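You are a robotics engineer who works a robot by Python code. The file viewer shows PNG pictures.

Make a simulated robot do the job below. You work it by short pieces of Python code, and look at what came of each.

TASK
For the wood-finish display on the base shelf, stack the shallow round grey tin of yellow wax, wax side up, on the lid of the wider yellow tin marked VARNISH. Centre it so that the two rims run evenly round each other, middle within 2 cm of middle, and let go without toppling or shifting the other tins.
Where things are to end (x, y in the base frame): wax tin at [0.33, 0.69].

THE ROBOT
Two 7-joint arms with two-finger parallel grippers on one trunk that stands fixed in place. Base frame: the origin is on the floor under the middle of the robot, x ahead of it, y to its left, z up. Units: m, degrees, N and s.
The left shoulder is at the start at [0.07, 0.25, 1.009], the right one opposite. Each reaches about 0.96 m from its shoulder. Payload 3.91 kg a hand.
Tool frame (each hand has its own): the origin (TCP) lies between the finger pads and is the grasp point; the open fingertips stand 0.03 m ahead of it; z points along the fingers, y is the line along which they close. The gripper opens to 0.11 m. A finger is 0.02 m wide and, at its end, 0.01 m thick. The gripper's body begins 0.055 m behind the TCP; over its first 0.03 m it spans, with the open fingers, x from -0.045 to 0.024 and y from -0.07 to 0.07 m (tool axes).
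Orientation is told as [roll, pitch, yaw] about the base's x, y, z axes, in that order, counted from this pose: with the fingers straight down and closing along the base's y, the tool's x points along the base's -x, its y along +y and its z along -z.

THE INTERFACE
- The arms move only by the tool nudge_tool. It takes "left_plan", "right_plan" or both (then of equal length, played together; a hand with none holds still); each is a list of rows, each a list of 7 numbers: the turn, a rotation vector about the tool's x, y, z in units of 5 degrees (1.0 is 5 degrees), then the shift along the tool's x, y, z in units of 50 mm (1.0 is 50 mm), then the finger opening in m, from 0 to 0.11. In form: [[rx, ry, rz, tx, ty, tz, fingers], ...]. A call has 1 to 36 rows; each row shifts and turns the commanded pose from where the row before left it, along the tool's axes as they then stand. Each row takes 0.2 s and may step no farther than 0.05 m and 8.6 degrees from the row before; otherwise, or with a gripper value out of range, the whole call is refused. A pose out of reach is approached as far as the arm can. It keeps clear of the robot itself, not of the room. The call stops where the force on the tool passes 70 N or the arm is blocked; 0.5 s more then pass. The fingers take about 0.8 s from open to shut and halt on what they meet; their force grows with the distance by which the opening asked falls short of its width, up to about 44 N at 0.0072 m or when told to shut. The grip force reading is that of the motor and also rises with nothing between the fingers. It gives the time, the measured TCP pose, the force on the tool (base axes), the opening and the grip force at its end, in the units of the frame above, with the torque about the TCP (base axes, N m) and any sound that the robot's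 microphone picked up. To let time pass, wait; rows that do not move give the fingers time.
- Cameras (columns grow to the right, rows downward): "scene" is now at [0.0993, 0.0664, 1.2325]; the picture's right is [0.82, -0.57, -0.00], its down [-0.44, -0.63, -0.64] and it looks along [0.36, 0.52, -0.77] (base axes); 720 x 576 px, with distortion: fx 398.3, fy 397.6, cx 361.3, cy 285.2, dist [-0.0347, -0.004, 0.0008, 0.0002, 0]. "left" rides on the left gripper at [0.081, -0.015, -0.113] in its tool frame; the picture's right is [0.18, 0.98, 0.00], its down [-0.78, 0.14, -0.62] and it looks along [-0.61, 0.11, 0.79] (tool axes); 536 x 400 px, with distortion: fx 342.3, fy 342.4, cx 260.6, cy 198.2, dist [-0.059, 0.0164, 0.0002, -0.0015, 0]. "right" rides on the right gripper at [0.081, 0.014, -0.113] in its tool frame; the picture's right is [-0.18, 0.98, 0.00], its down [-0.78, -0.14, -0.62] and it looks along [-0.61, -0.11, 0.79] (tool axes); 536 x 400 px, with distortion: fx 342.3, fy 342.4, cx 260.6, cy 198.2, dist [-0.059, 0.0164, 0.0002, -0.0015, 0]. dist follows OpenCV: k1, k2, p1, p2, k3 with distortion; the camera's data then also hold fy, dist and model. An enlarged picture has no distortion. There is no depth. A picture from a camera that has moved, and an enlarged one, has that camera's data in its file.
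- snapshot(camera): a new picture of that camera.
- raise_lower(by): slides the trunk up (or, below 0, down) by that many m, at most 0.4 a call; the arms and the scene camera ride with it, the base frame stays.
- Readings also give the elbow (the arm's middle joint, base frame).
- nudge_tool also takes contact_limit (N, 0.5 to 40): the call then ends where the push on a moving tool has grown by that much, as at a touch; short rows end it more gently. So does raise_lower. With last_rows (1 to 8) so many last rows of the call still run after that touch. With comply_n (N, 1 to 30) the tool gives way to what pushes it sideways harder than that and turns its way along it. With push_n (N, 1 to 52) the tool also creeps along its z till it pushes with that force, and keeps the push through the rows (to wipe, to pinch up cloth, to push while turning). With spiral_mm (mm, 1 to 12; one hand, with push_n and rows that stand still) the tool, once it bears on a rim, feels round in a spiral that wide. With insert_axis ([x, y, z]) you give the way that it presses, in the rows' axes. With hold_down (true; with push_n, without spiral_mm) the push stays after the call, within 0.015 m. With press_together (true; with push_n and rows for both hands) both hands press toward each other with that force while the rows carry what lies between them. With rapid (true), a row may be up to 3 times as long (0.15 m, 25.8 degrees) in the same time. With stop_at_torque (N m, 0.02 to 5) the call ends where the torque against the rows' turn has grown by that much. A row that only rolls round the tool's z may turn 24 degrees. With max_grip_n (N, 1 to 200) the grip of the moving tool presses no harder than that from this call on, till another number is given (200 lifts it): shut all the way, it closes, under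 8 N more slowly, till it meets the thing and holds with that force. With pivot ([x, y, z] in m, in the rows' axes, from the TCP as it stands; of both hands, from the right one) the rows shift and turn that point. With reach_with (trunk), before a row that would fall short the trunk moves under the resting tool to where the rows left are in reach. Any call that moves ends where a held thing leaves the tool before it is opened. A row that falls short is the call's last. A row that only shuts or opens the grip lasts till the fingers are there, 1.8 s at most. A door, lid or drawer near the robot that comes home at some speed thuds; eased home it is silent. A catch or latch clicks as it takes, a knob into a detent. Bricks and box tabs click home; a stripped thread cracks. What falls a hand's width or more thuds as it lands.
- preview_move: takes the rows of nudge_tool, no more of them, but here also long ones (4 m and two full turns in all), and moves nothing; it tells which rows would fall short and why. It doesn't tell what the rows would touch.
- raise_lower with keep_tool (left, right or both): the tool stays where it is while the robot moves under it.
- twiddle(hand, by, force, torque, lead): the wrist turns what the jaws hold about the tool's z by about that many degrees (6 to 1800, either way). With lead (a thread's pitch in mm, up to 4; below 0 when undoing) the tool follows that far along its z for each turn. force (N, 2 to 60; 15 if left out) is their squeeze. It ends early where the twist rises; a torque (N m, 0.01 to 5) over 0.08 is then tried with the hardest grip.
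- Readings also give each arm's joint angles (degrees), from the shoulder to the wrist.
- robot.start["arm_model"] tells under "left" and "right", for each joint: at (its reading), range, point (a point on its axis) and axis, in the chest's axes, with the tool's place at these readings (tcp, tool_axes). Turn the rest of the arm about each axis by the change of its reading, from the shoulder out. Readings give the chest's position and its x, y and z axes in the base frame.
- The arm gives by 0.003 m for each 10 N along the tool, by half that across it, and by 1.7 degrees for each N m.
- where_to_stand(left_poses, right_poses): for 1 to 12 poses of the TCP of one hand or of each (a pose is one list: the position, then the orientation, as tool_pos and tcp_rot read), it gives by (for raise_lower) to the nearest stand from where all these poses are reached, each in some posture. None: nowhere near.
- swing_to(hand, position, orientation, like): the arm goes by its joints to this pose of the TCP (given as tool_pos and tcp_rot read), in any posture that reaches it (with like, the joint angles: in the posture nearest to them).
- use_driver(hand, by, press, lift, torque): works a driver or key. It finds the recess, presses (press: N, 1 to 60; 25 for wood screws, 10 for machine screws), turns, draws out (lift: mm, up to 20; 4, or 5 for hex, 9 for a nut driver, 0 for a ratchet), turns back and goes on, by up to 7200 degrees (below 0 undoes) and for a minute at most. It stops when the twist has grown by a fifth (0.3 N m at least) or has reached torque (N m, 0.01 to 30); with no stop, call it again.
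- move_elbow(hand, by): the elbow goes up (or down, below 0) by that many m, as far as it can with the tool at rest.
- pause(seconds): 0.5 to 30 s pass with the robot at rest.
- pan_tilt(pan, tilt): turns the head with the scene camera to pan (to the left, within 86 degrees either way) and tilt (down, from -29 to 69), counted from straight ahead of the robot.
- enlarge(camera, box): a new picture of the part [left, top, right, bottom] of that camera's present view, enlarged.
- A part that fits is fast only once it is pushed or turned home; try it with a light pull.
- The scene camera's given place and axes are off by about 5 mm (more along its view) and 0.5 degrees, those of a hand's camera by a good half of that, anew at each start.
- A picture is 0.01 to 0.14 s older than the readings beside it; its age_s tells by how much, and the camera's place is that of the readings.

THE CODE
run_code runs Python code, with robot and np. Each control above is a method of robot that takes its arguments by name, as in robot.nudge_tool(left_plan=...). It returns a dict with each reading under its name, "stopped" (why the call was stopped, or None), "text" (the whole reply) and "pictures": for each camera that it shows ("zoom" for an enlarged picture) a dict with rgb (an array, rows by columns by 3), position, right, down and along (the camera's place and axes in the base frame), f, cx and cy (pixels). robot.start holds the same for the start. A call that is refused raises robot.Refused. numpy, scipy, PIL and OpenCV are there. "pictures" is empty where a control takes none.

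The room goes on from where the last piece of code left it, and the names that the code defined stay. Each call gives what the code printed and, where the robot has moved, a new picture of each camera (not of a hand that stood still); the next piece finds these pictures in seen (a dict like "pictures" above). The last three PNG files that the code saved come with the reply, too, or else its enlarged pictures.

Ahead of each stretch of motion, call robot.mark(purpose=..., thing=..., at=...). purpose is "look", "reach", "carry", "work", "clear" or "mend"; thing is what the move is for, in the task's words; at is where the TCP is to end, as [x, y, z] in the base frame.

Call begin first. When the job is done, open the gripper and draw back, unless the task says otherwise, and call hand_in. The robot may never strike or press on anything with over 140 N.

Request:
begin()

```text
The code runs in /workdir/runs/start0.
time: 0.0
left_tool_pos: [0.3462, 0.3627, 0.8446]
left_tcp_rot: [0.0, 0.1, 0.0]
left_force: [0.0, 0.0, -0.2]
left_torque: [0.0, 0.05, 0.01]
left_grip_width: 0.1102
left_finger_force: 0.0
left_joint angles: [24.2, 79.0, -14.0, 141.0, 91.8, -104.4, 54.9]
left_elbow: [0.1219, 0.6431, 0.9453]
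right_tool_pos: [0.578, 0.0026, 0.8827]
right_tcp_rot: [-0.1, 0.1, 0.0]
right_force: [0.1, -0.1, 0.9]
right_torque: [-0.02, 0.01, 0.01]
right_grip_width: 0.1098
right_finger_force: 0.1
right_joint angles: [88.7, 16.4, -78.6, 91.4, -91.1, 101.0, -105.3]
right_elbow: [0.4586, -0.3455, 1.0061]
trunk travel left (down, up): [-0.444, 0.496]
chest position: [0.0033, 0.0006, 1.0095]
chest axes: [[1.0, -0.0002, -0.0033], [0.0002, 1.0, -0.0015], [0.0033, 0.0015, 1.0]]
head pan, tilt: [55.0, 50.4]
at 0 s; pictures: scene, right, left
```

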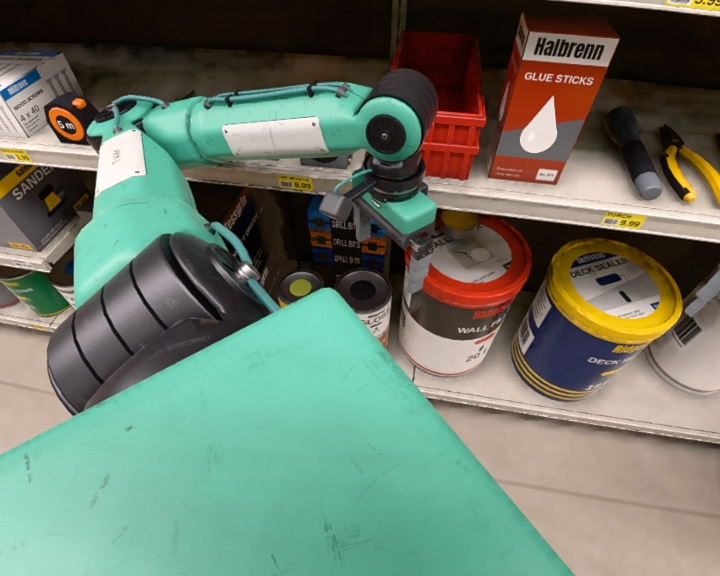

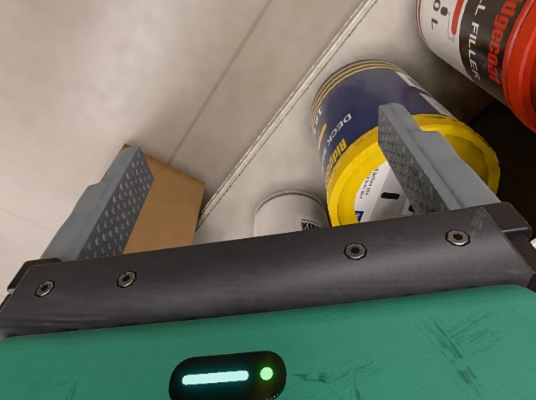

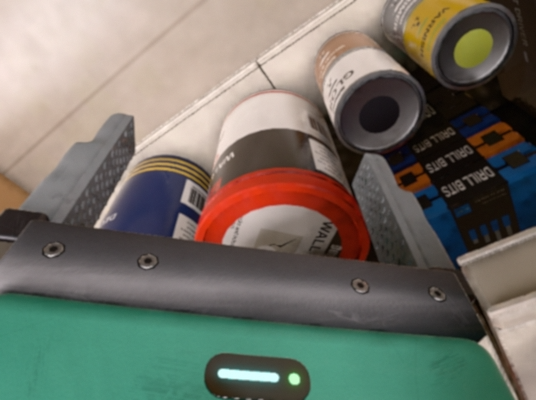

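```python
import json
s=robot.start
print(s.keys())
for k,v in s['pictures'].items():
    print(k,{a:b for a,b in v.items() if a!='rgb'})
print(json.dumps(s['arm_model'],default=str)[:4000])
from PIL import Image
r=robot.enlarge(camera='scene',box=[380,170,560,314]); Image.fromarray(r['pictures']['zoom']['rgb']).save('a.png')
print({a:b for a,b in r['pictures']['zoom'].items() if a!='rgb'})
r=robot.enlarge(camera='scene',box=[240,180,440,340]); Image.fromarray(r['pictures']['zoom']['rgb']).save('b.png')
r=robot.enlarge(camera='left',box=[296,0,536,180]); Image.fromarray(r['pictures']['zoom']['rgb']).save('c.png')
```

```text
dict_keys(['stopped', 'text', 'time', 'left_tool_pos', 'left_tcp_rot', 'left_force', 'left_torque', 'left_grip_width', 'left_finger_force', 'left_joint angles', 'left_elbow', 'right_tool_pos', 'right_tcp_rot', 'right_force', 'right_torque', 'right_grip_width', 'right_finger_force', 'right_joint angles', 'right_elbow', 'trunk travel left (down, up)', 'chest position', 'chest axes', 'head pan, tilt', 'pictures', 'arm_model'])
scene {'position': array([0.0993, 0.0664, 1.2325]), 'right': array([ 0.8193, -0.5734, -0.0019]), 'down': array([-0.4437, -0.6319, -0.6354]), 'along': array([ 0.3632,  0.5214, -0.7721]), 'f': 398.3, 'cx': 361.3, 'cy': 285.2, 'fy': 397.6, 'dist': array([-0.0347, -0.004 ,  0.0008,  0.0002,  0.    ]), 'model': 'radial', 'age_s': 0.094}
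right {'position': array([0.4969, 0.0163, 0.9964]), 'right': array([ 0.1795,  0.9837, -0.0026]), 'down': array([ 0.7768, -0.1401,  0.614 ]), 'along': array([ 0.6037, -0.1123, -0.7893]), 'f': 342.3, 'cx': 260.6, 'cy': 198.2, 'fy': 342.4, 'dist': array([-0.059 ,  0.0164,  0.0002, -0.0015,  0.    ]), 'model': 'radial', 'age_s': 0.067}
left {'position': array([0.2667, 0.3482, 0.9584]), 'right': array([-0.1792,  0.9838, -0.0017]), 'down': array([0.7769, 0.1426, 0.6132]), 'along': array([ 0.6036,  0.1085, -0.7899]), 'f': 342.3, 'cx': 260.6, 'cy': 198.2, 'fy': 342.4, 'dist': array([-0.059 ,  0.0164,  0.0002, -0.0015,  0.    ]), 'model': 'radial', 'age_s': 0.084}
{"left": {"at": [24.2, 79.04, -13.99, 140.99, 91.76, -104.38, 54.87], "range": [[-66.0, 170.0], [-23.0, 147.0], [-147.0, 147.0], [2.0, 144.0], [-164.0, 164.0], [-115.0, 115.0], [-172.0, 172.0]], "point": [[0.0667, 0.1729, 0.0008], [0.0667, 0.2485, 0.0009], [0.0761, 0.3664, -0.0197], [0.1177, 0.6404, -0.0641], [0.1999, 0.5583, -0.0338], [0.34, 0.359, 0.0289], [0.3403, 0.3591, -0.0261]], "axis": [[0.0, -1.0, -0.0015], [0.9107, -0.0006, 0.413], [-0.0785, -0.982, 0.1717], [0.1732, -0.183, -0.9677], [-0.557, 0.7922, -0.2495], [-0.8172, -0.5763, -0.0054], [-0.0051, -0.0021, 1.0]], "slides": [false, false, false, false, false, false, false], "tcp": [0.341, 0.3594, -0.1611], "tool_axes": [[-1.0, -0.001, -0.0051], [-0.001, 1.0, 0.0021], [0.0051, 0.0021, -1.0]]}, "right": {"at": [88.75, 16.43, -78.63, 91.36, -91.08, 100.98, -105.29], "range": [[-66.0, 170.0], [-23.0, 147.0], [-147.0, 147.0], [2.0, 144.0], [-164.0, 164.0], [-115.0, 115.0], [-172.0, 172.0]], "point": [[0.0667, -0.1759, 0.0003], [0.0667, -0.2515, 0.0002], [0.1818, -0.2854, -0.002], [0.4559, -0.3458, -0.0032], [0.5058, -0.2389, 0.0194], [0.5706, -0.0008, 0.0682], [0.571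, -0.0007, 0.0132]], "axis": [[0.0, -1.0, -0.0015], [-0.0186, 0.0015, -0.9998], [0.959, -0.2828, -0.0182], [-0.0375, -0.1906, 0.981], [0.2579, 0.9465, 0.1938], [-0.9646, 0.2638, -0.0048], [0.0055, 0.0019, -1.0]], "slides": [false, false, false, false, false, false, false], "tcp": [0.5717, -0.0004, -0.1218], "tool_axes": [[-1.0, 0.0001, -0.0055], [0.0001, 1.0, 0.0019], [0.0055, 0.0019, -1.0]]}}
{'position': array([0.0993, 0.0664, 1.2325]), 'right': array([ 0.8193, -0.5734, -0.0019]), 'down': array([-0.4437, -0.6319, -0.6354]), 'along': array([ 0.3632,  0.5214, -0.7721]), 'f': 1571.4, 'cx': -74.0, 'cy': 462.7, 'age_s': 0.094}
at 0 s; pictures: a.png, b.png, c.png
```

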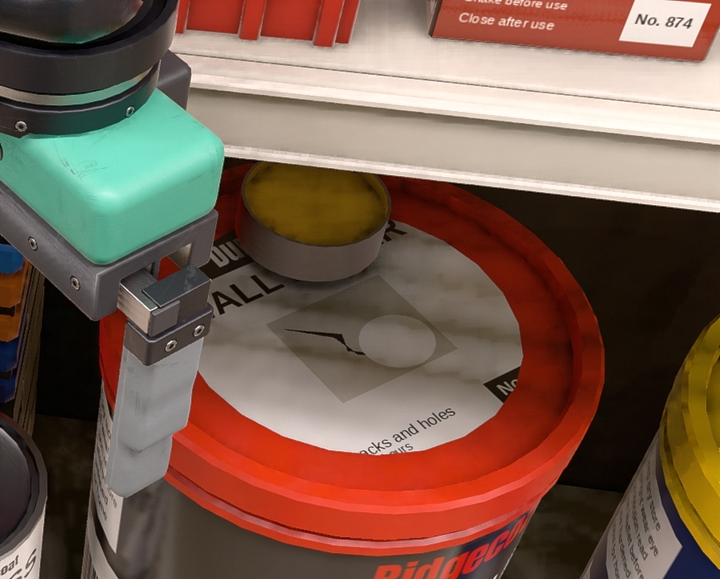

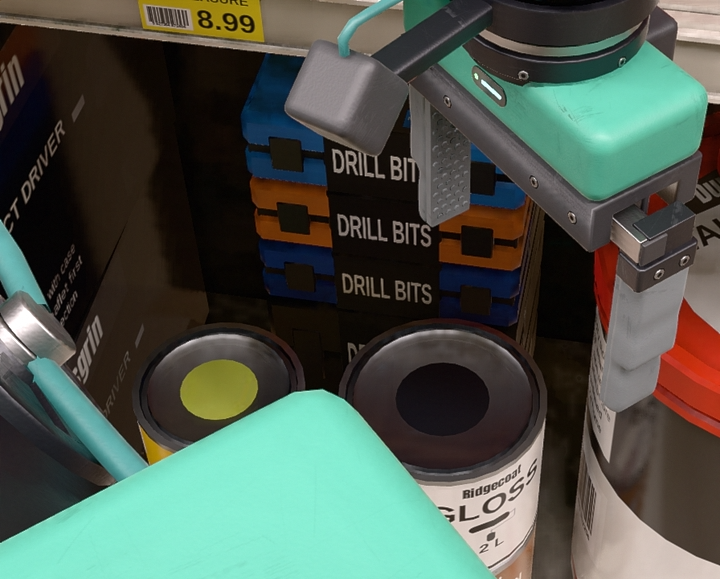

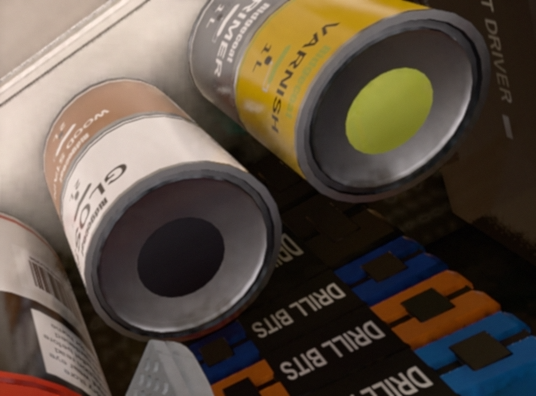

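```python
import cv2
from scipy.spatial.transform import Rotation as Rot
from scipy.optimize import least_squares
np.set_printoptions(precision=4,suppress=True)
def ray(c,u,v):
    if 'dist' in c and c['dist'] is not None:
        K=np.array([[c['f'],0,c['cx']],[0,c.get('fy',c['f']),c['cy']],[0,0,1.]])
        x,y=cv2.undistortPoints(np.array([[[u,v]]],float),K,np.array(c['dist'],float))[0,0]
    else:
        x=(u-c['cx'])/c['f']; y=(v-c['cy'])/c.get('fy',c['f'])
    d=np.array(c['along'])+x*np.array(c['right'])+y*np.array(c['down'])
    return np.array(c['position']),d/np.linalg.norm(d)
def proj(c,P):
    P=np.atleast_2d(P)-np.array(c['position'])
    Q=np.stack([P@c['right'],P@c['down'],P@c['along']],1)
    x=Q[:,0]/Q[:,2];y=Q[:,1]/Q[:,2]
    if 'dist' in c and c['dist'] is not None:
        k1,k2,p1,p2,k3=c['dist'];r2=x*x+y*y;g=1+k1*r2+k2*r2*r2+k3*r2**3
        x,y=x*g+2*p1*x*y+p2*(r2+2*x*x),y*g+p1*(r2+2*y*y)+2*p2*x*y
    return np.stack([c['cx']+c['f']*x,c['cy']+c.get('fy',c['f'])*y],1)
def tri(*rs):
    A=np.zeros((3,3));b=np.zeros(3)
    for o,d in rs:
        M=np.eye(3)-np.outer(d,d);A+=M;b+=M@o
    p=np.linalg.solve(A,b)
    return p,[float(np.linalg.norm(np.cross(p-o,d))) for o,d in rs]
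def onz(c,u,v,z):
    o,d=ray(c,u,v);return o+d*(z-o[2])/d[2]
def zoom(cam,box,name=None):
    z=robot.enlarge(camera=cam,box=box)['pictures']['zoom']
    if name: Image.fromarray(z['rgb']).save(name)
    return z
S0=s['pictures']
A=zoom('scene',[380,170,560,314]);B=zoom('scene',[240,180,440,340]);C=zoom('left',[296,0,536,180])
print('varnish',tri(ray(B,219,389),ray(C,389,110)))
print('gloss',tri(ray(B,443,398),ray(C,181,257)))
for k in S0: Image.fromarray(S0[k]['rgb']).resize((S0[k]['rgb'].shape[1]*2,S0[k]['rgb'].shape[0]*2),Image.LANCZOS).save(k+'0.png')
```

```text
varnish (array([0.3262, 0.6478, 0.4864]), [0.0009937176902863663, 0.000993717690286452])
gloss (array([0.4452, 0.5597, 0.481 ]), [0.002195877390761105, 0.002195877390761146])
at 0 s; pictures: scene0.png, right0.png, left0.png
```

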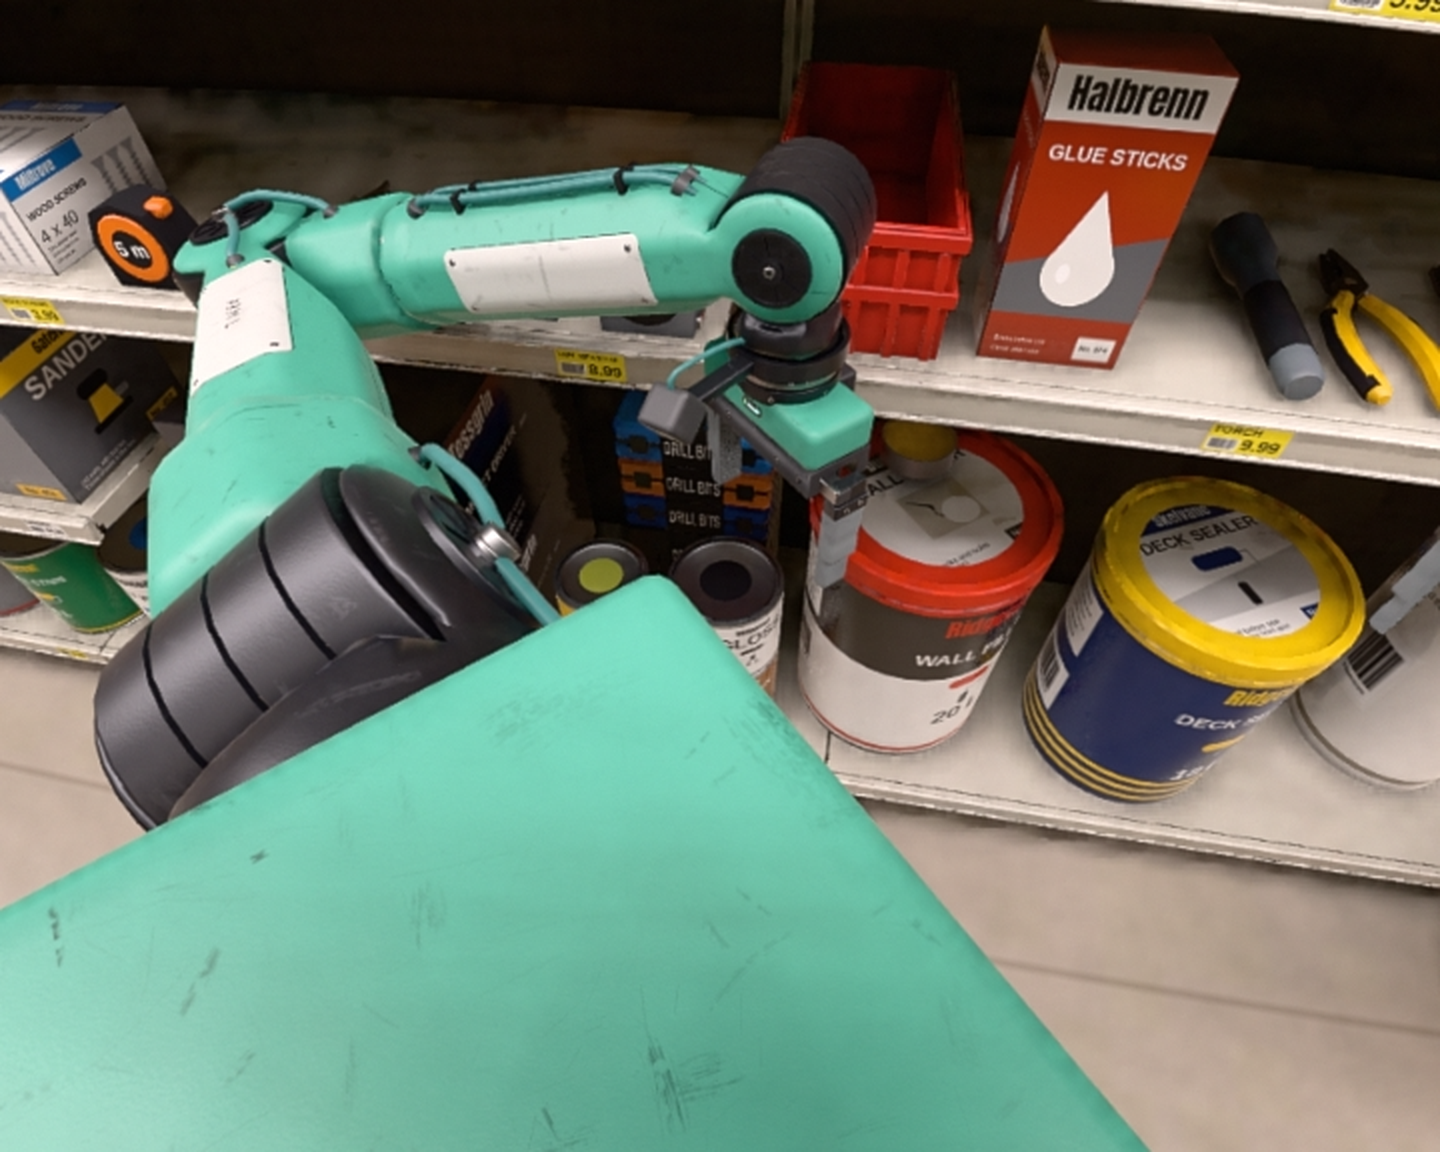

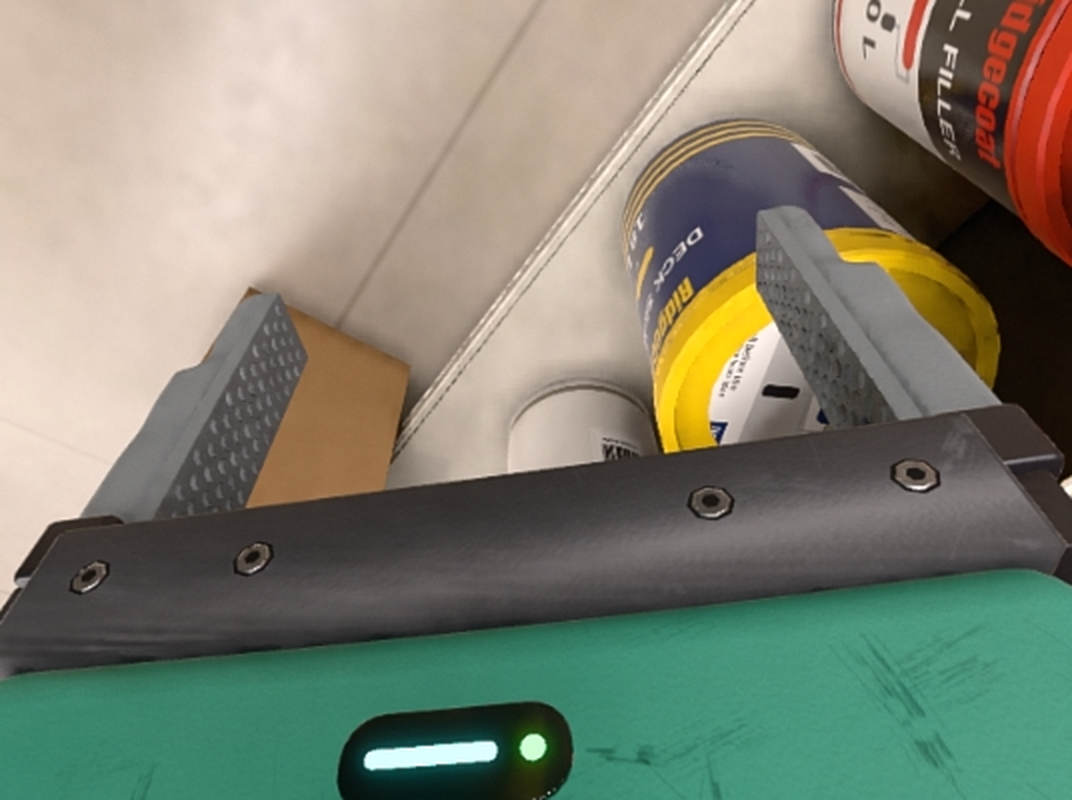

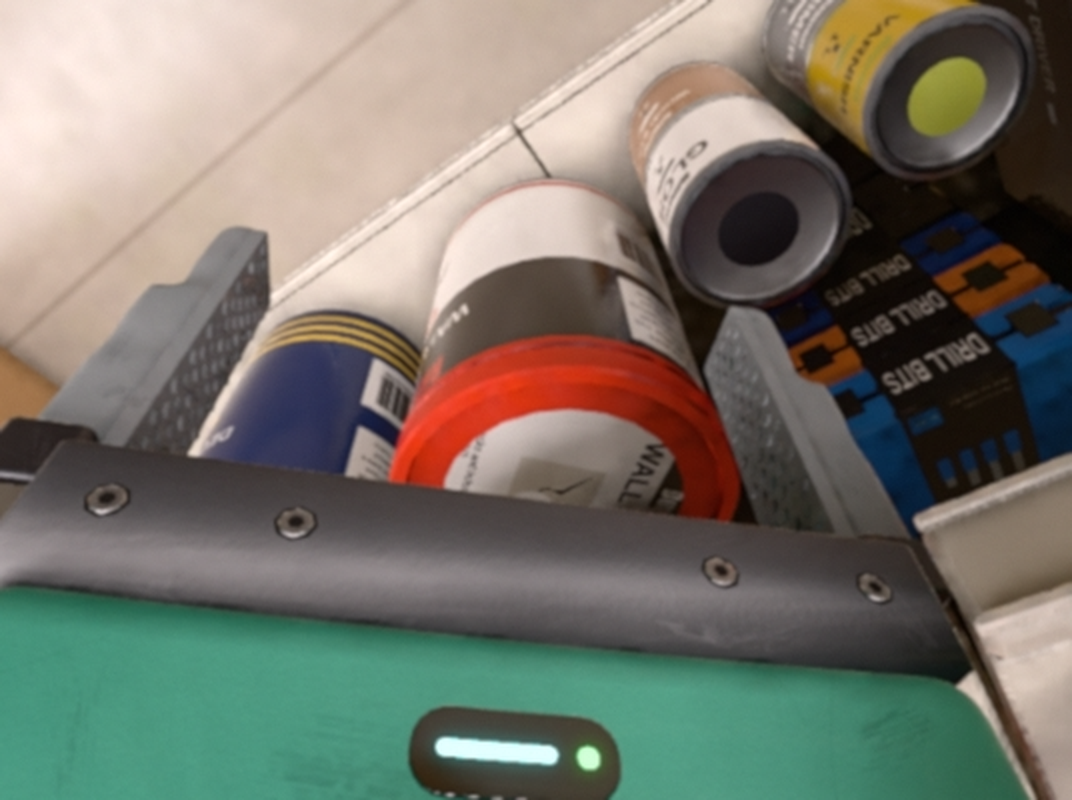

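```python
D=zoom('left',[402,200,536,400],'a.png')
E=zoom('left',[180,140,380,290],'b.png')
F=zoom('scene',[380,320,560,464],'c.png')
```

```text
at 0 s; pictures: a.png, b.png, c.png
```

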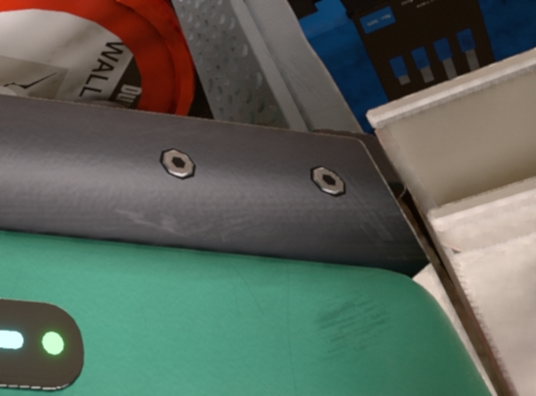

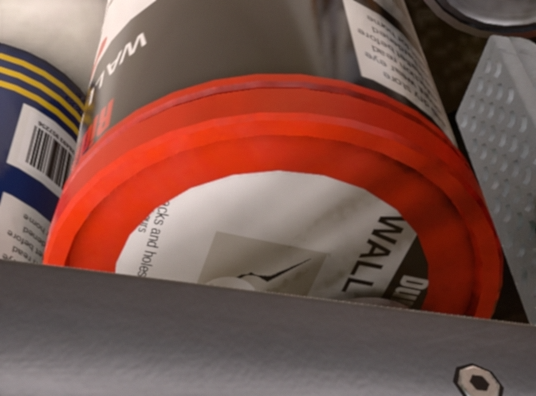

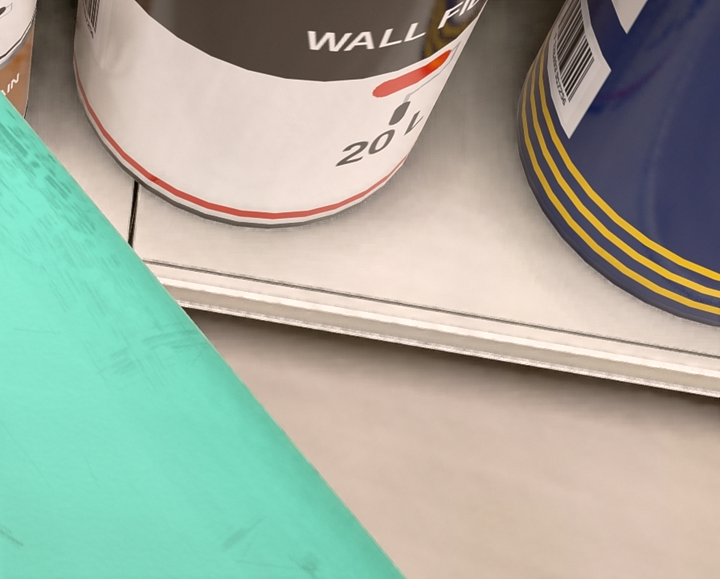

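```python
print(tri(ray(A,268,322),ray(E,328,252)))
print(tri(ray(A,343,403),ray(E,217,232)))
print(tri(ray(A,284,330),ray(E,311,259)))
sc,lc,rc=S0['scene'],S0['left'],S0['right']
# deck sealer lid black mark
print('deck',tri(ray(sc,1250/2,592/2),ray(rc,780/2,391/2)))
# shelf edge direction
for z in (0.10,0.14,0.18):
    a=onz(F,150,262,z);b=onz(F,719,354,z)
    c=onz(lc,518/2,130/2,z);d=onz(lc,700/2,8/2,z)
    e=onz(rc,400/2,455/2,z);f=onz(rc,755/2,2/2,z)
    print(z)
    for p,q in((a,b),(c,d),(e,f)):
        t=(q-p)/np.linalg.norm(q-p);n=np.array([-t[1],t[0],0]);n*=np.sign(n[0])
        print('  ',p,q,np.degrees(np.arctan2(n[1],n[0])),n@p)
# upper shelf
for z in (0.70,0.75,0.8,0.85):
    print(z)
    for p,q in((onz(A,226,157,z),onz(A,719,211,z)),(onz(D,367,111,z),onz(D,535,47,z)),(onz(sc,2,163,z),onz(sc,719,247,z))):
        t=(q-p)/np.linalg.norm(q-p);n=np.array([-t[1],t[0],0]);n*=np.sign(n[0])
        print('  ',p,q,np.degrees(np.arctan2(n[1],n[0])),n@p)
```

```text
(array([0.6344, 0.4848, 0.5668]), [0.004533604408490126, 0.004533604408490204])
(array([0.6264, 0.4139, 0.5683]), [0.0025346181903819877, 0.002534618190382143])
(array([0.6387, 0.4749, 0.568 ]), [0.0028538475280588498, 0.0028538475280585483])
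deck (array([0.8687, 0.1654, 0.5556]), [0.0028863748984033, 0.0028863748984033154])
0.1
   [0.5445 0.404  0.1   ] [0.8436 0.1047 0.1   ] 44.98654671529147 0.6706773621360369
   [0.5161 0.3883 0.1   ] [0.3452 0.5648 0.1   ] 44.07735318699699 0.640879335458296
   [ 1.2743 -0.3474  0.1   ] [0.6582 0.2619 0.1   ] 45.31408544004828 0.6491106846789665
0.14
   [0.5288 0.392  0.14  ] [0.8173 0.1034 0.14  ] 44.98654671529148 0.6511275410575604
   [0.5045 0.3864 0.14  ] [0.3415 0.5547 0.14  ] 44.07735318699698 0.6312305132212483
   [ 1.2396 -0.3312  0.14  ] [0.651 0.251 0.14 ] 45.31408544004829 0.6362551805937804
0.18
   [0.513  0.3801 0.18  ] [0.791 0.102 0.18 ] 44.98654671529146 0.6315777199790841
   [0.4929 0.3845 0.18  ] [0.3379 0.5446 0.18  ] 44.077353186997 0.6215816909842005
   [ 1.2049 -0.3149  0.18  ] [0.6438 0.24   0.18  ] 45.314085440048295 0.6233996765085944
0.7
   [0.5966 0.5053 0.7   ] [0.7718 0.3308 0.7   ] 45.09705936710725 0.7790687644327686
   [0.5077 0.6178 0.7   ] [0.4448 0.6797 0.7   ] 45.441972809491034 0.796421315420794
   [-0.1485  1.2527  0.7   ] [0.9753 0.1055 0.7   ] 44.41016698943606 0.770537386001199
0.75
   [0.5499 0.4641 0.75  ] [0.7086 0.3059 0.75  ] 45.09705936710725 0.7169147035957277
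   [0.4611 0.5656 0.75  ] [0.4104 0.6155 0.75  ] 45.44197280949099 0.7265316576466818
   [-0.1253  1.1413  0.75  ] [0.893  0.1018 0.75  ] 44.410166989436064 0.7092100136904106
0.8
   [0.5032 0.4229 0.8   ] [0.6455 0.2811 0.8   ] 45.09705936710723 0.6547606427586866
   [0.4144 0.5135 0.8   ] [0.3759 0.5514 0.8   ] 45.44197280949109 0.6566419998725701
   [-0.102   1.0299  0.8   ] [0.8108 0.0982 0.8   ] 44.410166989436064 0.6478826413796219
0.85
   [0.4565 0.3817 0.85  ] [0.5823 0.2563 0.85  ] 45.097059367107214 0.5926065819216461
   [0.3678 0.4613 0.85  ] [0.3414 0.4873 0.85  ] 45.44197280949092 0.5867523420984582
   [-0.0787  0.9186  0.85  ] [0.7285 0.0945 0.85  ] 44.41016698943606 0.5865552690688336
at 0 s; pictures: none, as the robot has not moved
```

```python
robot.mark(purpose="reach",thing="wax tin",at=[0.346,0.363,0.545])
r1=robot.raise_lower(by=-0.30)
print(r1['text'])
```

```text
time: 4.4
left_tool_pos: [0.3465, 0.3622, 0.5444]
left_tcp_rot: [-0.1, 0.2, 0.0]
left_force: [-0.2, 0.0, -0.4]
left_torque: [-0.02, 0.03, 0.0]
left_grip_width: 0.1102
left_finger_force: 0.0
left_joint angles: [24.0, 78.6, -13.9, 140.8, 91.5, -104.6, 54.8]
left_elbow: [0.1233, 0.6404, 0.6414]
right_tool_pos: [0.5759, 0.002, 0.5836]
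right_tcp_rot: [-0.1, 0.1, 0.0]
right_force: [-0.2, 0.7, -0.8]
right_torque: [0.0, -0.03, -0.03]
right_grip_width: 0.1098
right_finger_force: 0.0
right_joint angles: [88.8, 16.3, -78.8, 91.2, -91.1, 100.9, -105.3]
right_elbow: [0.4579, -0.3451, 0.708]
trunk travel left (down, up): [-0.144, 0.796]
chest position: [0.0032, 0.0005, 0.7115]
chest axes: [[1.0, 0.0, -0.0033], [0.0, 1.0, -0.0015], [0.0033, 0.0015, 1.0]]
head pan, tilt: [55.0, 50.4]
at 4 s; pictures: scene, right, left
```

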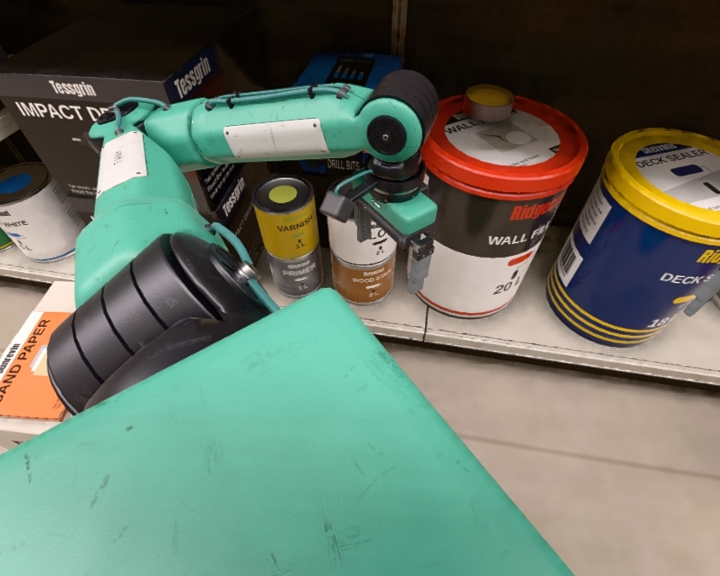

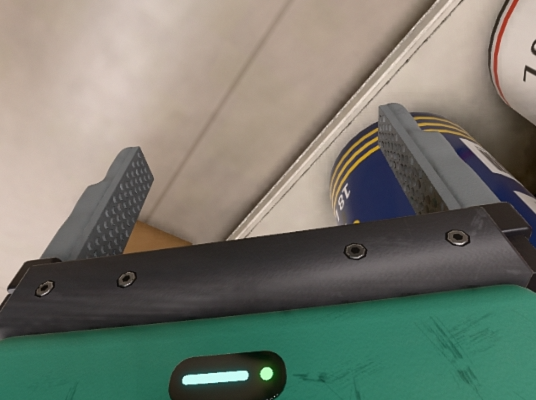

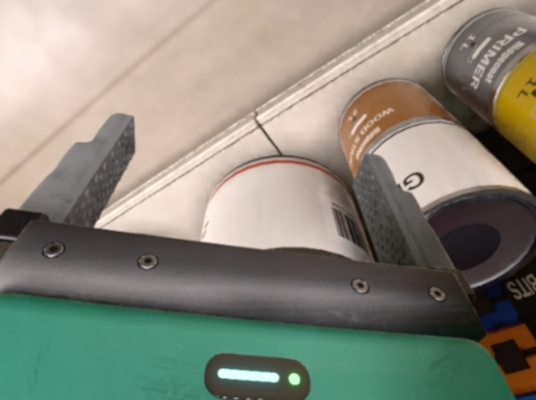

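```python
S1=dict(seen)
print(S1['scene']['position'],S1['scene']['along'])
G=zoom('scene',[430,66,560,170],'a.png')
H=zoom('scene',[225,160,345,256],'b.png')
I=zoom('scene',[0,0,400,320],'c.png')
```

```text
[0.0984 0.066  0.934 ] [ 0.363   0.5215 -0.7722]
at 4 s; pictures: a.png, b.png, c.png
```

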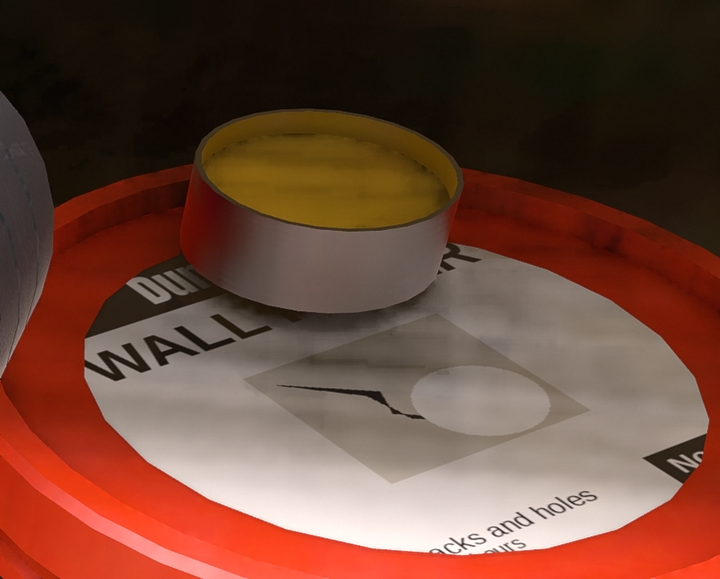

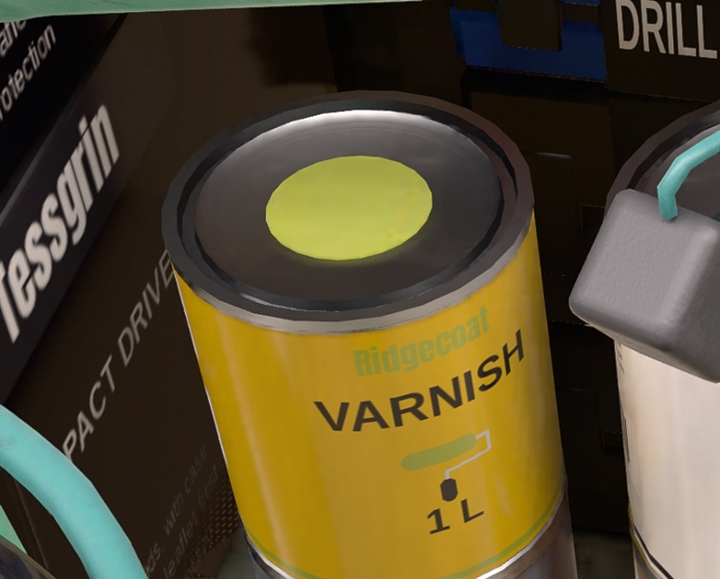

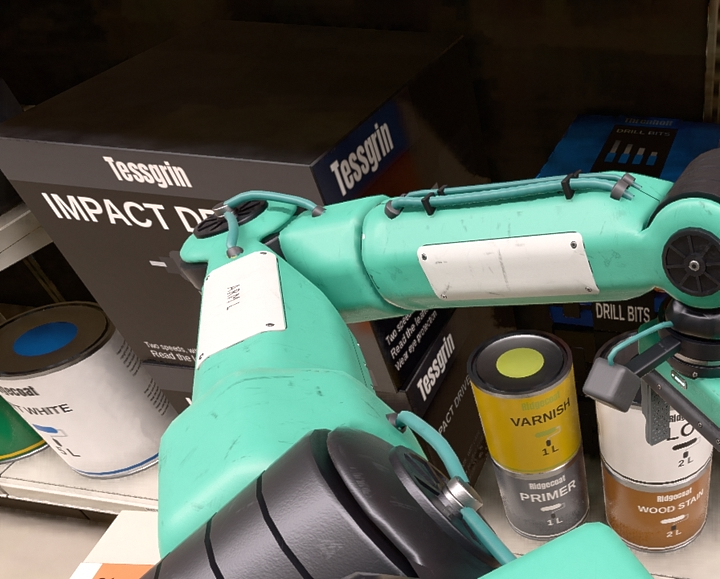

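```python
def nt(p): p=np.asarray(p); return np.array([(p[0]+p[1])/2**.5,(-p[0]+p[1])/2**.5,p[2]])
def xy(n,t,z): return np.array([(n-t)/2**.5,(n+t)/2**.5,z])
for nm,a,b in [('sqL',(268,322),(243,379)),('sqB',(343,403),(393,484)),('sqR',(457,347),(591,409)),('sqT',(384,270),(436,313)),('crack',(284,330),(276,386))]:
    print(nm,tri(ray(A,*a),ray(G,*b)))
print('varnish',tri(ray(B,219,389),ray(H,349,207.5)))
def fitcircle(obs,x0,fixz=None):
    def res(x):
        z=x[2] if fixz is None else fixz
        out=[]
        for c,pts in obs:
            th=np.linspace(0,2*np.pi,1440)
            P=np.stack([x[0]+x[3]*np.cos(th),x[1]+x[3]*np.sin(th),z+0*th],1)
            uv=proj(c,P)
            cen=uv.mean(0)
            for p in pts:
                d=np.linalg.norm(uv-p,axis=1);i=d.argmin()
                tg=uv[(i+1)%1439]-uv[(i-1)%1439];nn=np.array([-tg[1],tg[0]]);nn/=np.linalg.norm(nn)
                if nn@(uv[i]-cen)<0: nn=-nn
                out.append(nn@(np.array(p)-uv[i]))
        return out
    o=least_squares(res,x0,x_scale=0.01,diff_step=1e-4)
    return o.x,np.std(o.fun)
waxG=[(194,160),(205,137),(240,117),(300,108),(360,116),(420,137),(452,160),(464,185),(452,208),(420,223),(360,231),(300,225),(250,210),(210,185)]
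waxA=[(240,195),(247,173),(391,207),(384,183),(380,230),(355,244),(322,248),(285,240),(255,221)]
print('wax rim',fitcircle([(G,waxG),(A,waxA)],[0.72,0.53,0.57,0.04]))
varH=[(161,222),(175,175),(215,133),(290,99),(360,90),(440,99),(500,128),(530,170),(532,210),(505,262),(440,304),(340,322),(250,312),(190,277)]
varB=[(133,398),(150,358),(190,330),(230,322),(275,335),(300,362),(305,385),(145,432)]
print('var rim',fitcircle([(H,varH),(B,varB)],[0.33,0.69,0.43,0.055]))
varC=[(296,140),(310,88),(350,38),(400,12),(440,9),(480,30),(491,70),(475,125),(430,175),(380,200),(340,201),(308,178)]
print('var rim +left',fitcircle([(H,varH),(B,varB),(C,varC)],[0.33,0.69,0.43,0.055]))
J=zoom('scene',[300,160,460,300],'a.png')
K=zoom('scene',[400,70,610,238],'b.png')
L=zoom('scene',[270,20,430,190],'c.png')
```

```text
sqL (array([0.6476, 0.4946, 0.557 ]), [0.0005471851948307923, 0.0005471851948307862])
sqB (array([0.6363, 0.4197, 0.5599]), [0.00013784697638298706, 0.00013784697638317744])
sqR (array([0.7226, 0.4127, 0.56  ]), [0.00035279853295826745, 0.0003527985329582478])
sqT (array([0.7389, 0.4889, 0.5546]), [0.0014625347782121665, 0.0014625347782121726])
crack (array([0.6486, 0.4819, 0.5601]), [0.00011295706965744164, 0.0001129570696574082])
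varnish (array([0.3415, 0.6904, 0.4332]), [0.00037496990652301524, 0.0003749699065230338])
wax rim (array([0.712 , 0.5308, 0.5969, 0.045 ]), np.float64(1.0302258187652438))
var rim (array([0.3399, 0.6857, 0.4397, 0.0622]), np.float64(1.7246398954599258))
var rim +left (array([0.3341, 0.6717, 0.4512, 0.061 ]), np.float64(2.804981861508328))
at 4 s; pictures: a.png, b.png, c.png
```

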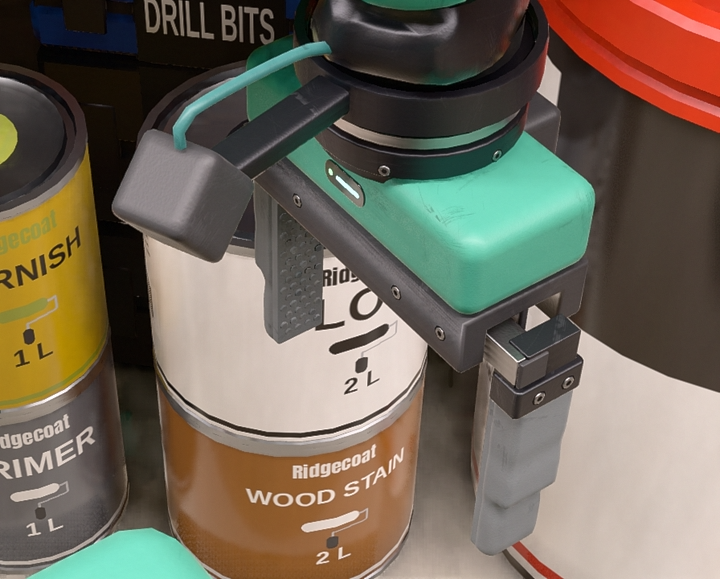

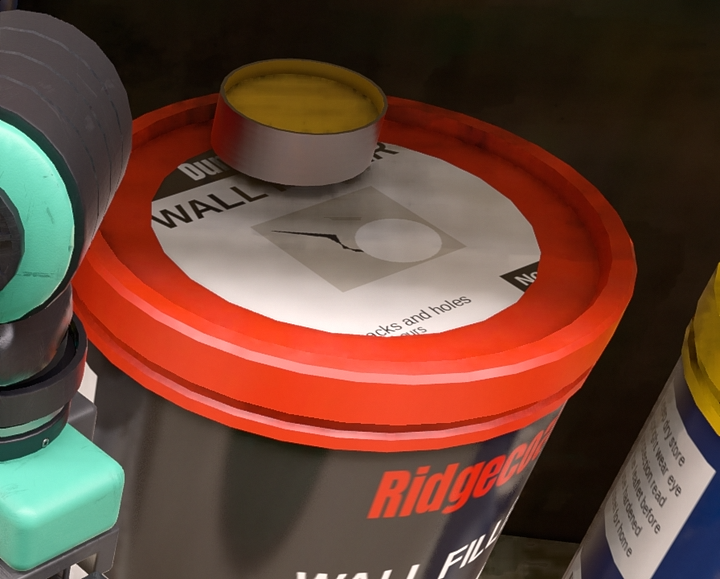

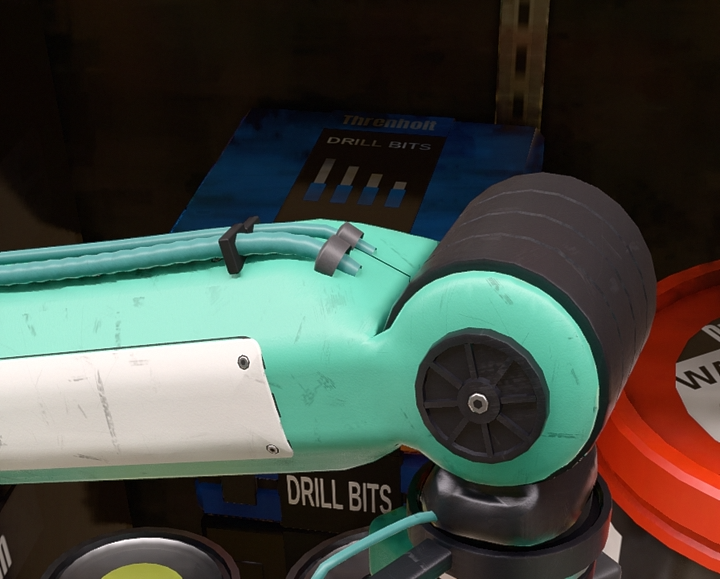

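```python
from PIL import ImageDraw
R0=np.diag([-1.,1,-1])
def Rof(rot): return Rot.from_euler('xyz',rot,degrees=True).as_matrix()@R0
def rotof(R): return Rot.from_matrix(R@R0.T).as_euler('xyz',degrees=True)
def pose(r): return np.array(r['left_tool_pos']),Rof(r['left_tcp_rot'])
def draw(c,polys,name,gain=1.0,gamma=1.0):
    im=Image.fromarray((255*np.clip((c['rgb']/255.)**gamma*gain,0,1)).astype(np.uint8));d=ImageDraw.Draw(im)
    for P in polys:
        uv=proj(c,P);d.line([tuple(x) for x in uv],fill=(255,0,255),width=1)
    im.save(name)
p,R=pose(r1)
def fingers(p,R,w=0.11):
    out=[]
    for sg in(1,-1):
        y=sg*w/2
        Q=np.array([[0.01,y,-0.04],[0.01,y,0.03],[-0.01,y,0.03],[-0.01,y,-0.04],[-0.01,y,0.03],[-0.01,y+sg*.01,0.03],[0.01,y+sg*.01,0.03],[0.01,y,0.03]])
        out.append(p+Q@R.T)
    return out
draw(J,fingers(p,R),'a.png')
M=zoom('left',[40,60,480,388])
draw(M,fingers(p,R),'b.png')
N=zoom('scene',[0,0,400,320])
draw(N,[],'c.png',gamma=0.5)
# bucket rim
bk=[(133,123),(180,103),(420,100),(500,125),(570,164),(620,215),(636,265),(615,315),(560,352),(500,373),(420,383),(330,379),(240,358),(170,326),(110,282)]
bkA=[(440,183),(520,215),(575,270),(603,340),(595,400),(560,455),(500,490),(420,510),(330,510),(250,490),(180,450)]
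print(fitcircle([(K,bk),(A,bkA)],[0.69,0.45,0.57,0.16]))
waxbot=[(181,245),(195,272),(230,294),(280,308),(330,313),(380,308),(420,292),(437,275)]
print(fitcircle([(G,waxbot),(A,[(240,245),(262,268),(290,279),(320,282),(350,277),(374,260)])],[0.72,0.53,0.56,0.045]))
print('drill text',nt(tri(ray(B,342,298),ray(L,288,507))[0]),nt(tri(ray(B,338,239),ray(L,288,507))[0]),tri(ray(B,342,298),ray(L,288,507))[1],tri(ray(B,338,239),ray(L,288,507))[1])
```

```text
(array([0.6816, 0.4653, 0.5666, 0.1479]), np.float64(3.3856778088173725))
(array([0.7116, 0.5306, 0.5687, 0.0447]), np.float64(0.8168417624712628))
drill text [0.8352 0.1788 0.4302] [1.0284 0.2327 0.2949] [8.517250197326276e-05, 8.517250197333683e-05] [0.00010009329397536374, 0.00010009329397519058]
at 4 s; pictures: a.png, b.png, c.png
```

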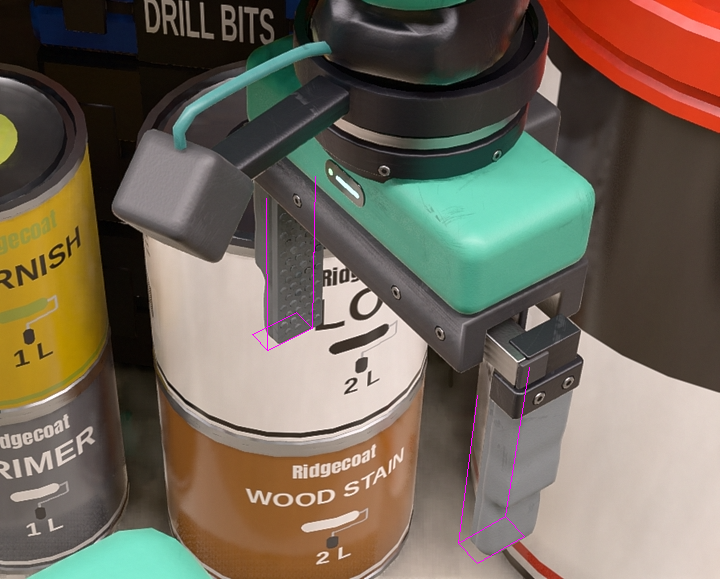

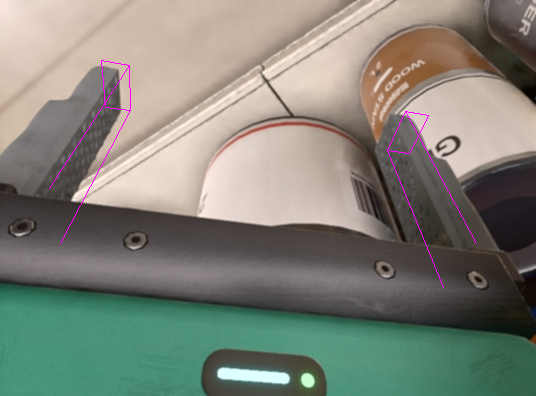

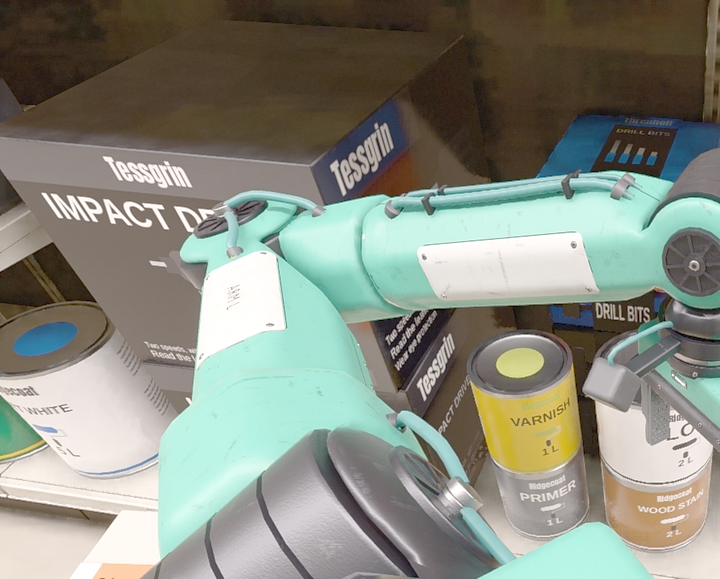

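```python
q_,e_=tri(ray(B,97,318),ray(H,104,108));print('box side',nt(q_),e_)
tb=nt(q_)[1]
def ont(c,u,v,t):
    o,d=ray(c,u,v);o2,d2=nt(o),nt(d);return o2+d2*(t-o2[1])/d2[1]
def onn(c,u,v,n):
    o,d=ray(c,u,v);o2,d2=nt(o),nt(d);return o2+d2*(n-o2[0])/d2[0]
print('corner top',ont(I,308,166,tb),'mid',ont(I,401,392,tb),'back',ont(I,465,35,tb))
print('drill top front',onn(B,243,120,0.835),onn(B,525,215,0.835))
print('gloss',nt(tri(ray(B,443,398),ray(S1['left'],470,244),ray(C,181,257))[0]))
print('seam',nt(tri(ray(lc,257,62),ray(S1['left'],256,116),ray(S1['scene'],425,331))[0]))
am=s['arm_model']['left']
at=np.array(am['at']);PT=np.array(am['point']);AX=np.array(am['axis']);RNG=np.array(am['range'])
def fk(q,chest):
    cp,ca=chest
    Rm=np.eye(3);tm=np.zeros(3);pts=[];axs=[]
    for i in range(7):
        pts.append(Rm@PT[i]+tm);axs.append(Rm@AX[i])
        Ri=Rot.from_rotvec(AX[i]/np.linalg.norm(AX[i])*np.radians(q[i]-at[i])).as_matrix()
        ti=PT[i]-Ri@PT[i]
        tm=Rm@ti+tm;Rm=Rm@Ri
    tcp=Rm@np.array(am['tcp'])+tm;Rt=Rm@np.array(am['tool_axes']).T
    return cp+ca@tcp,ca@Rt,cp+np.array(pts)@ca.T,np.array(axs)@ca.T
def chest(r): return np.array(r['chest position']),np.array(r['chest axes']).T
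print(fk(r1['left_joint angles'],chest(r1)))
def Rtool(az,tilt):
    a,t=np.radians([az,tilt])
    z=np.array([np.cos(a)*np.cos(t),np.sin(a)*np.cos(t),-np.sin(t)])
    x=np.array([np.cos(a)*np.sin(t),np.sin(a)*np.sin(t),np.cos(t)])
    return np.stack([x,np.cross(z,x),z],1)
def rows_from(poses,p0,R0_,grips):
    rows=[]
    for (p1,R1),g in zip(poses,grips):
        rv=Rot.from_matrix(R0_.T@R1).as_rotvec(degrees=True)/5
        tr=R0_.T@(p1-p0)/0.05
        rows.append([*map(float,rv),*map(float,tr),float(g)]);p0,R0_=p1,R1
    return rows
from scipy.spatial.transform import Slerp
p,R=pose(r1)
Rg=Rtool(45,30)
pv=robot.preview_move(left_plan=rows_from([(xy(0.72,-0.125,0.65),Rg),(xy(0.87,-0.125,0.59),Rg)],p,R,[.11,.11]))
print(pv)
```

```text
box side [0.8014 0.3676 0.4082] [0.00015466616015329059, 0.00015466616015329405]
corner top [0.6474 0.3676 0.6837] mid [0.6587 0.3676 0.4293] back [1.0242 0.3676 0.6777]
drill top front [0.835  0.2385 0.5972] [0.835  0.0427 0.5406]
gloss [0.7452 0.0879 0.4278]
seam [ 0.6085 -0.073   0.1908]
(array([0.3448, 0.3594, 0.5474]), array([[-1.    , -0.0013,  0.0006],
       [-0.0013,  1.    , -0.0014],
       [-0.0006, -0.0014, -1.    ]]), array([[0.0699, 0.1734, 0.7118],
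       [0.0699, 0.249 , 0.7118],
       [0.0795, 0.3667, 0.6901],
       [0.1217, 0.6402, 0.6432],
       [0.2041, 0.5584, 0.6737],
       [0.3446, 0.3597, 0.7374],
       [0.3447, 0.3596, 0.6824]]), array([[-0.    , -1.    ,  0.    ],
       [ 0.9135,  0.    ,  0.4068],
       [-0.0804, -0.9803,  0.1806],
       [ 0.1676, -0.1918, -0.967 ],
       [-0.5587,  0.7897, -0.2535],
       [-0.8164, -0.5775,  0.0003],
       [-0.0006,  0.0014,  1.    ]]))
{'stopped': None, 'text': 'every row is in reach', 'every row is in reach': '', 'pictures': {}}
at 4 s; pictures: scene
```

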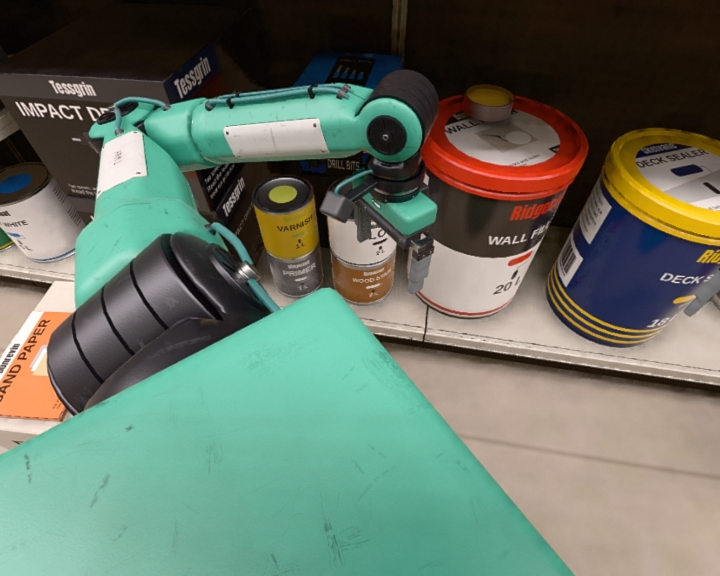

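```python
robot.mark(purpose="look",thing="shelf above the wax tin",at=[0.3465,0.3622,0.5444])
r2=robot.pan_tilt(pan=50,tilt=32)
S2=robot.snapshot(camera='scene')['pictures']['scene']
print({a:b for a,b in S2.items() if a!='rgb'})
O=zoom('scene',[340,110,580,302],'a.png')
```

```text
{'position': array([0.1126, 0.0723, 0.9615]), 'right': array([ 0.7666, -0.6421, -0.0016]), 'down': array([-0.3437, -0.4083, -0.8457]), 'along': array([ 0.5424,  0.6489, -0.5337]), 'f': 398.3, 'cx': 361.3, 'cy': 285.2, 'fy': 397.6, 'dist': array([-0.0347, -0.004 ,  0.0008,  0.0002,  0.    ]), 'model': 'radial', 'age_s': 0.087}
at 6 s; pictures: scene, a.png
```

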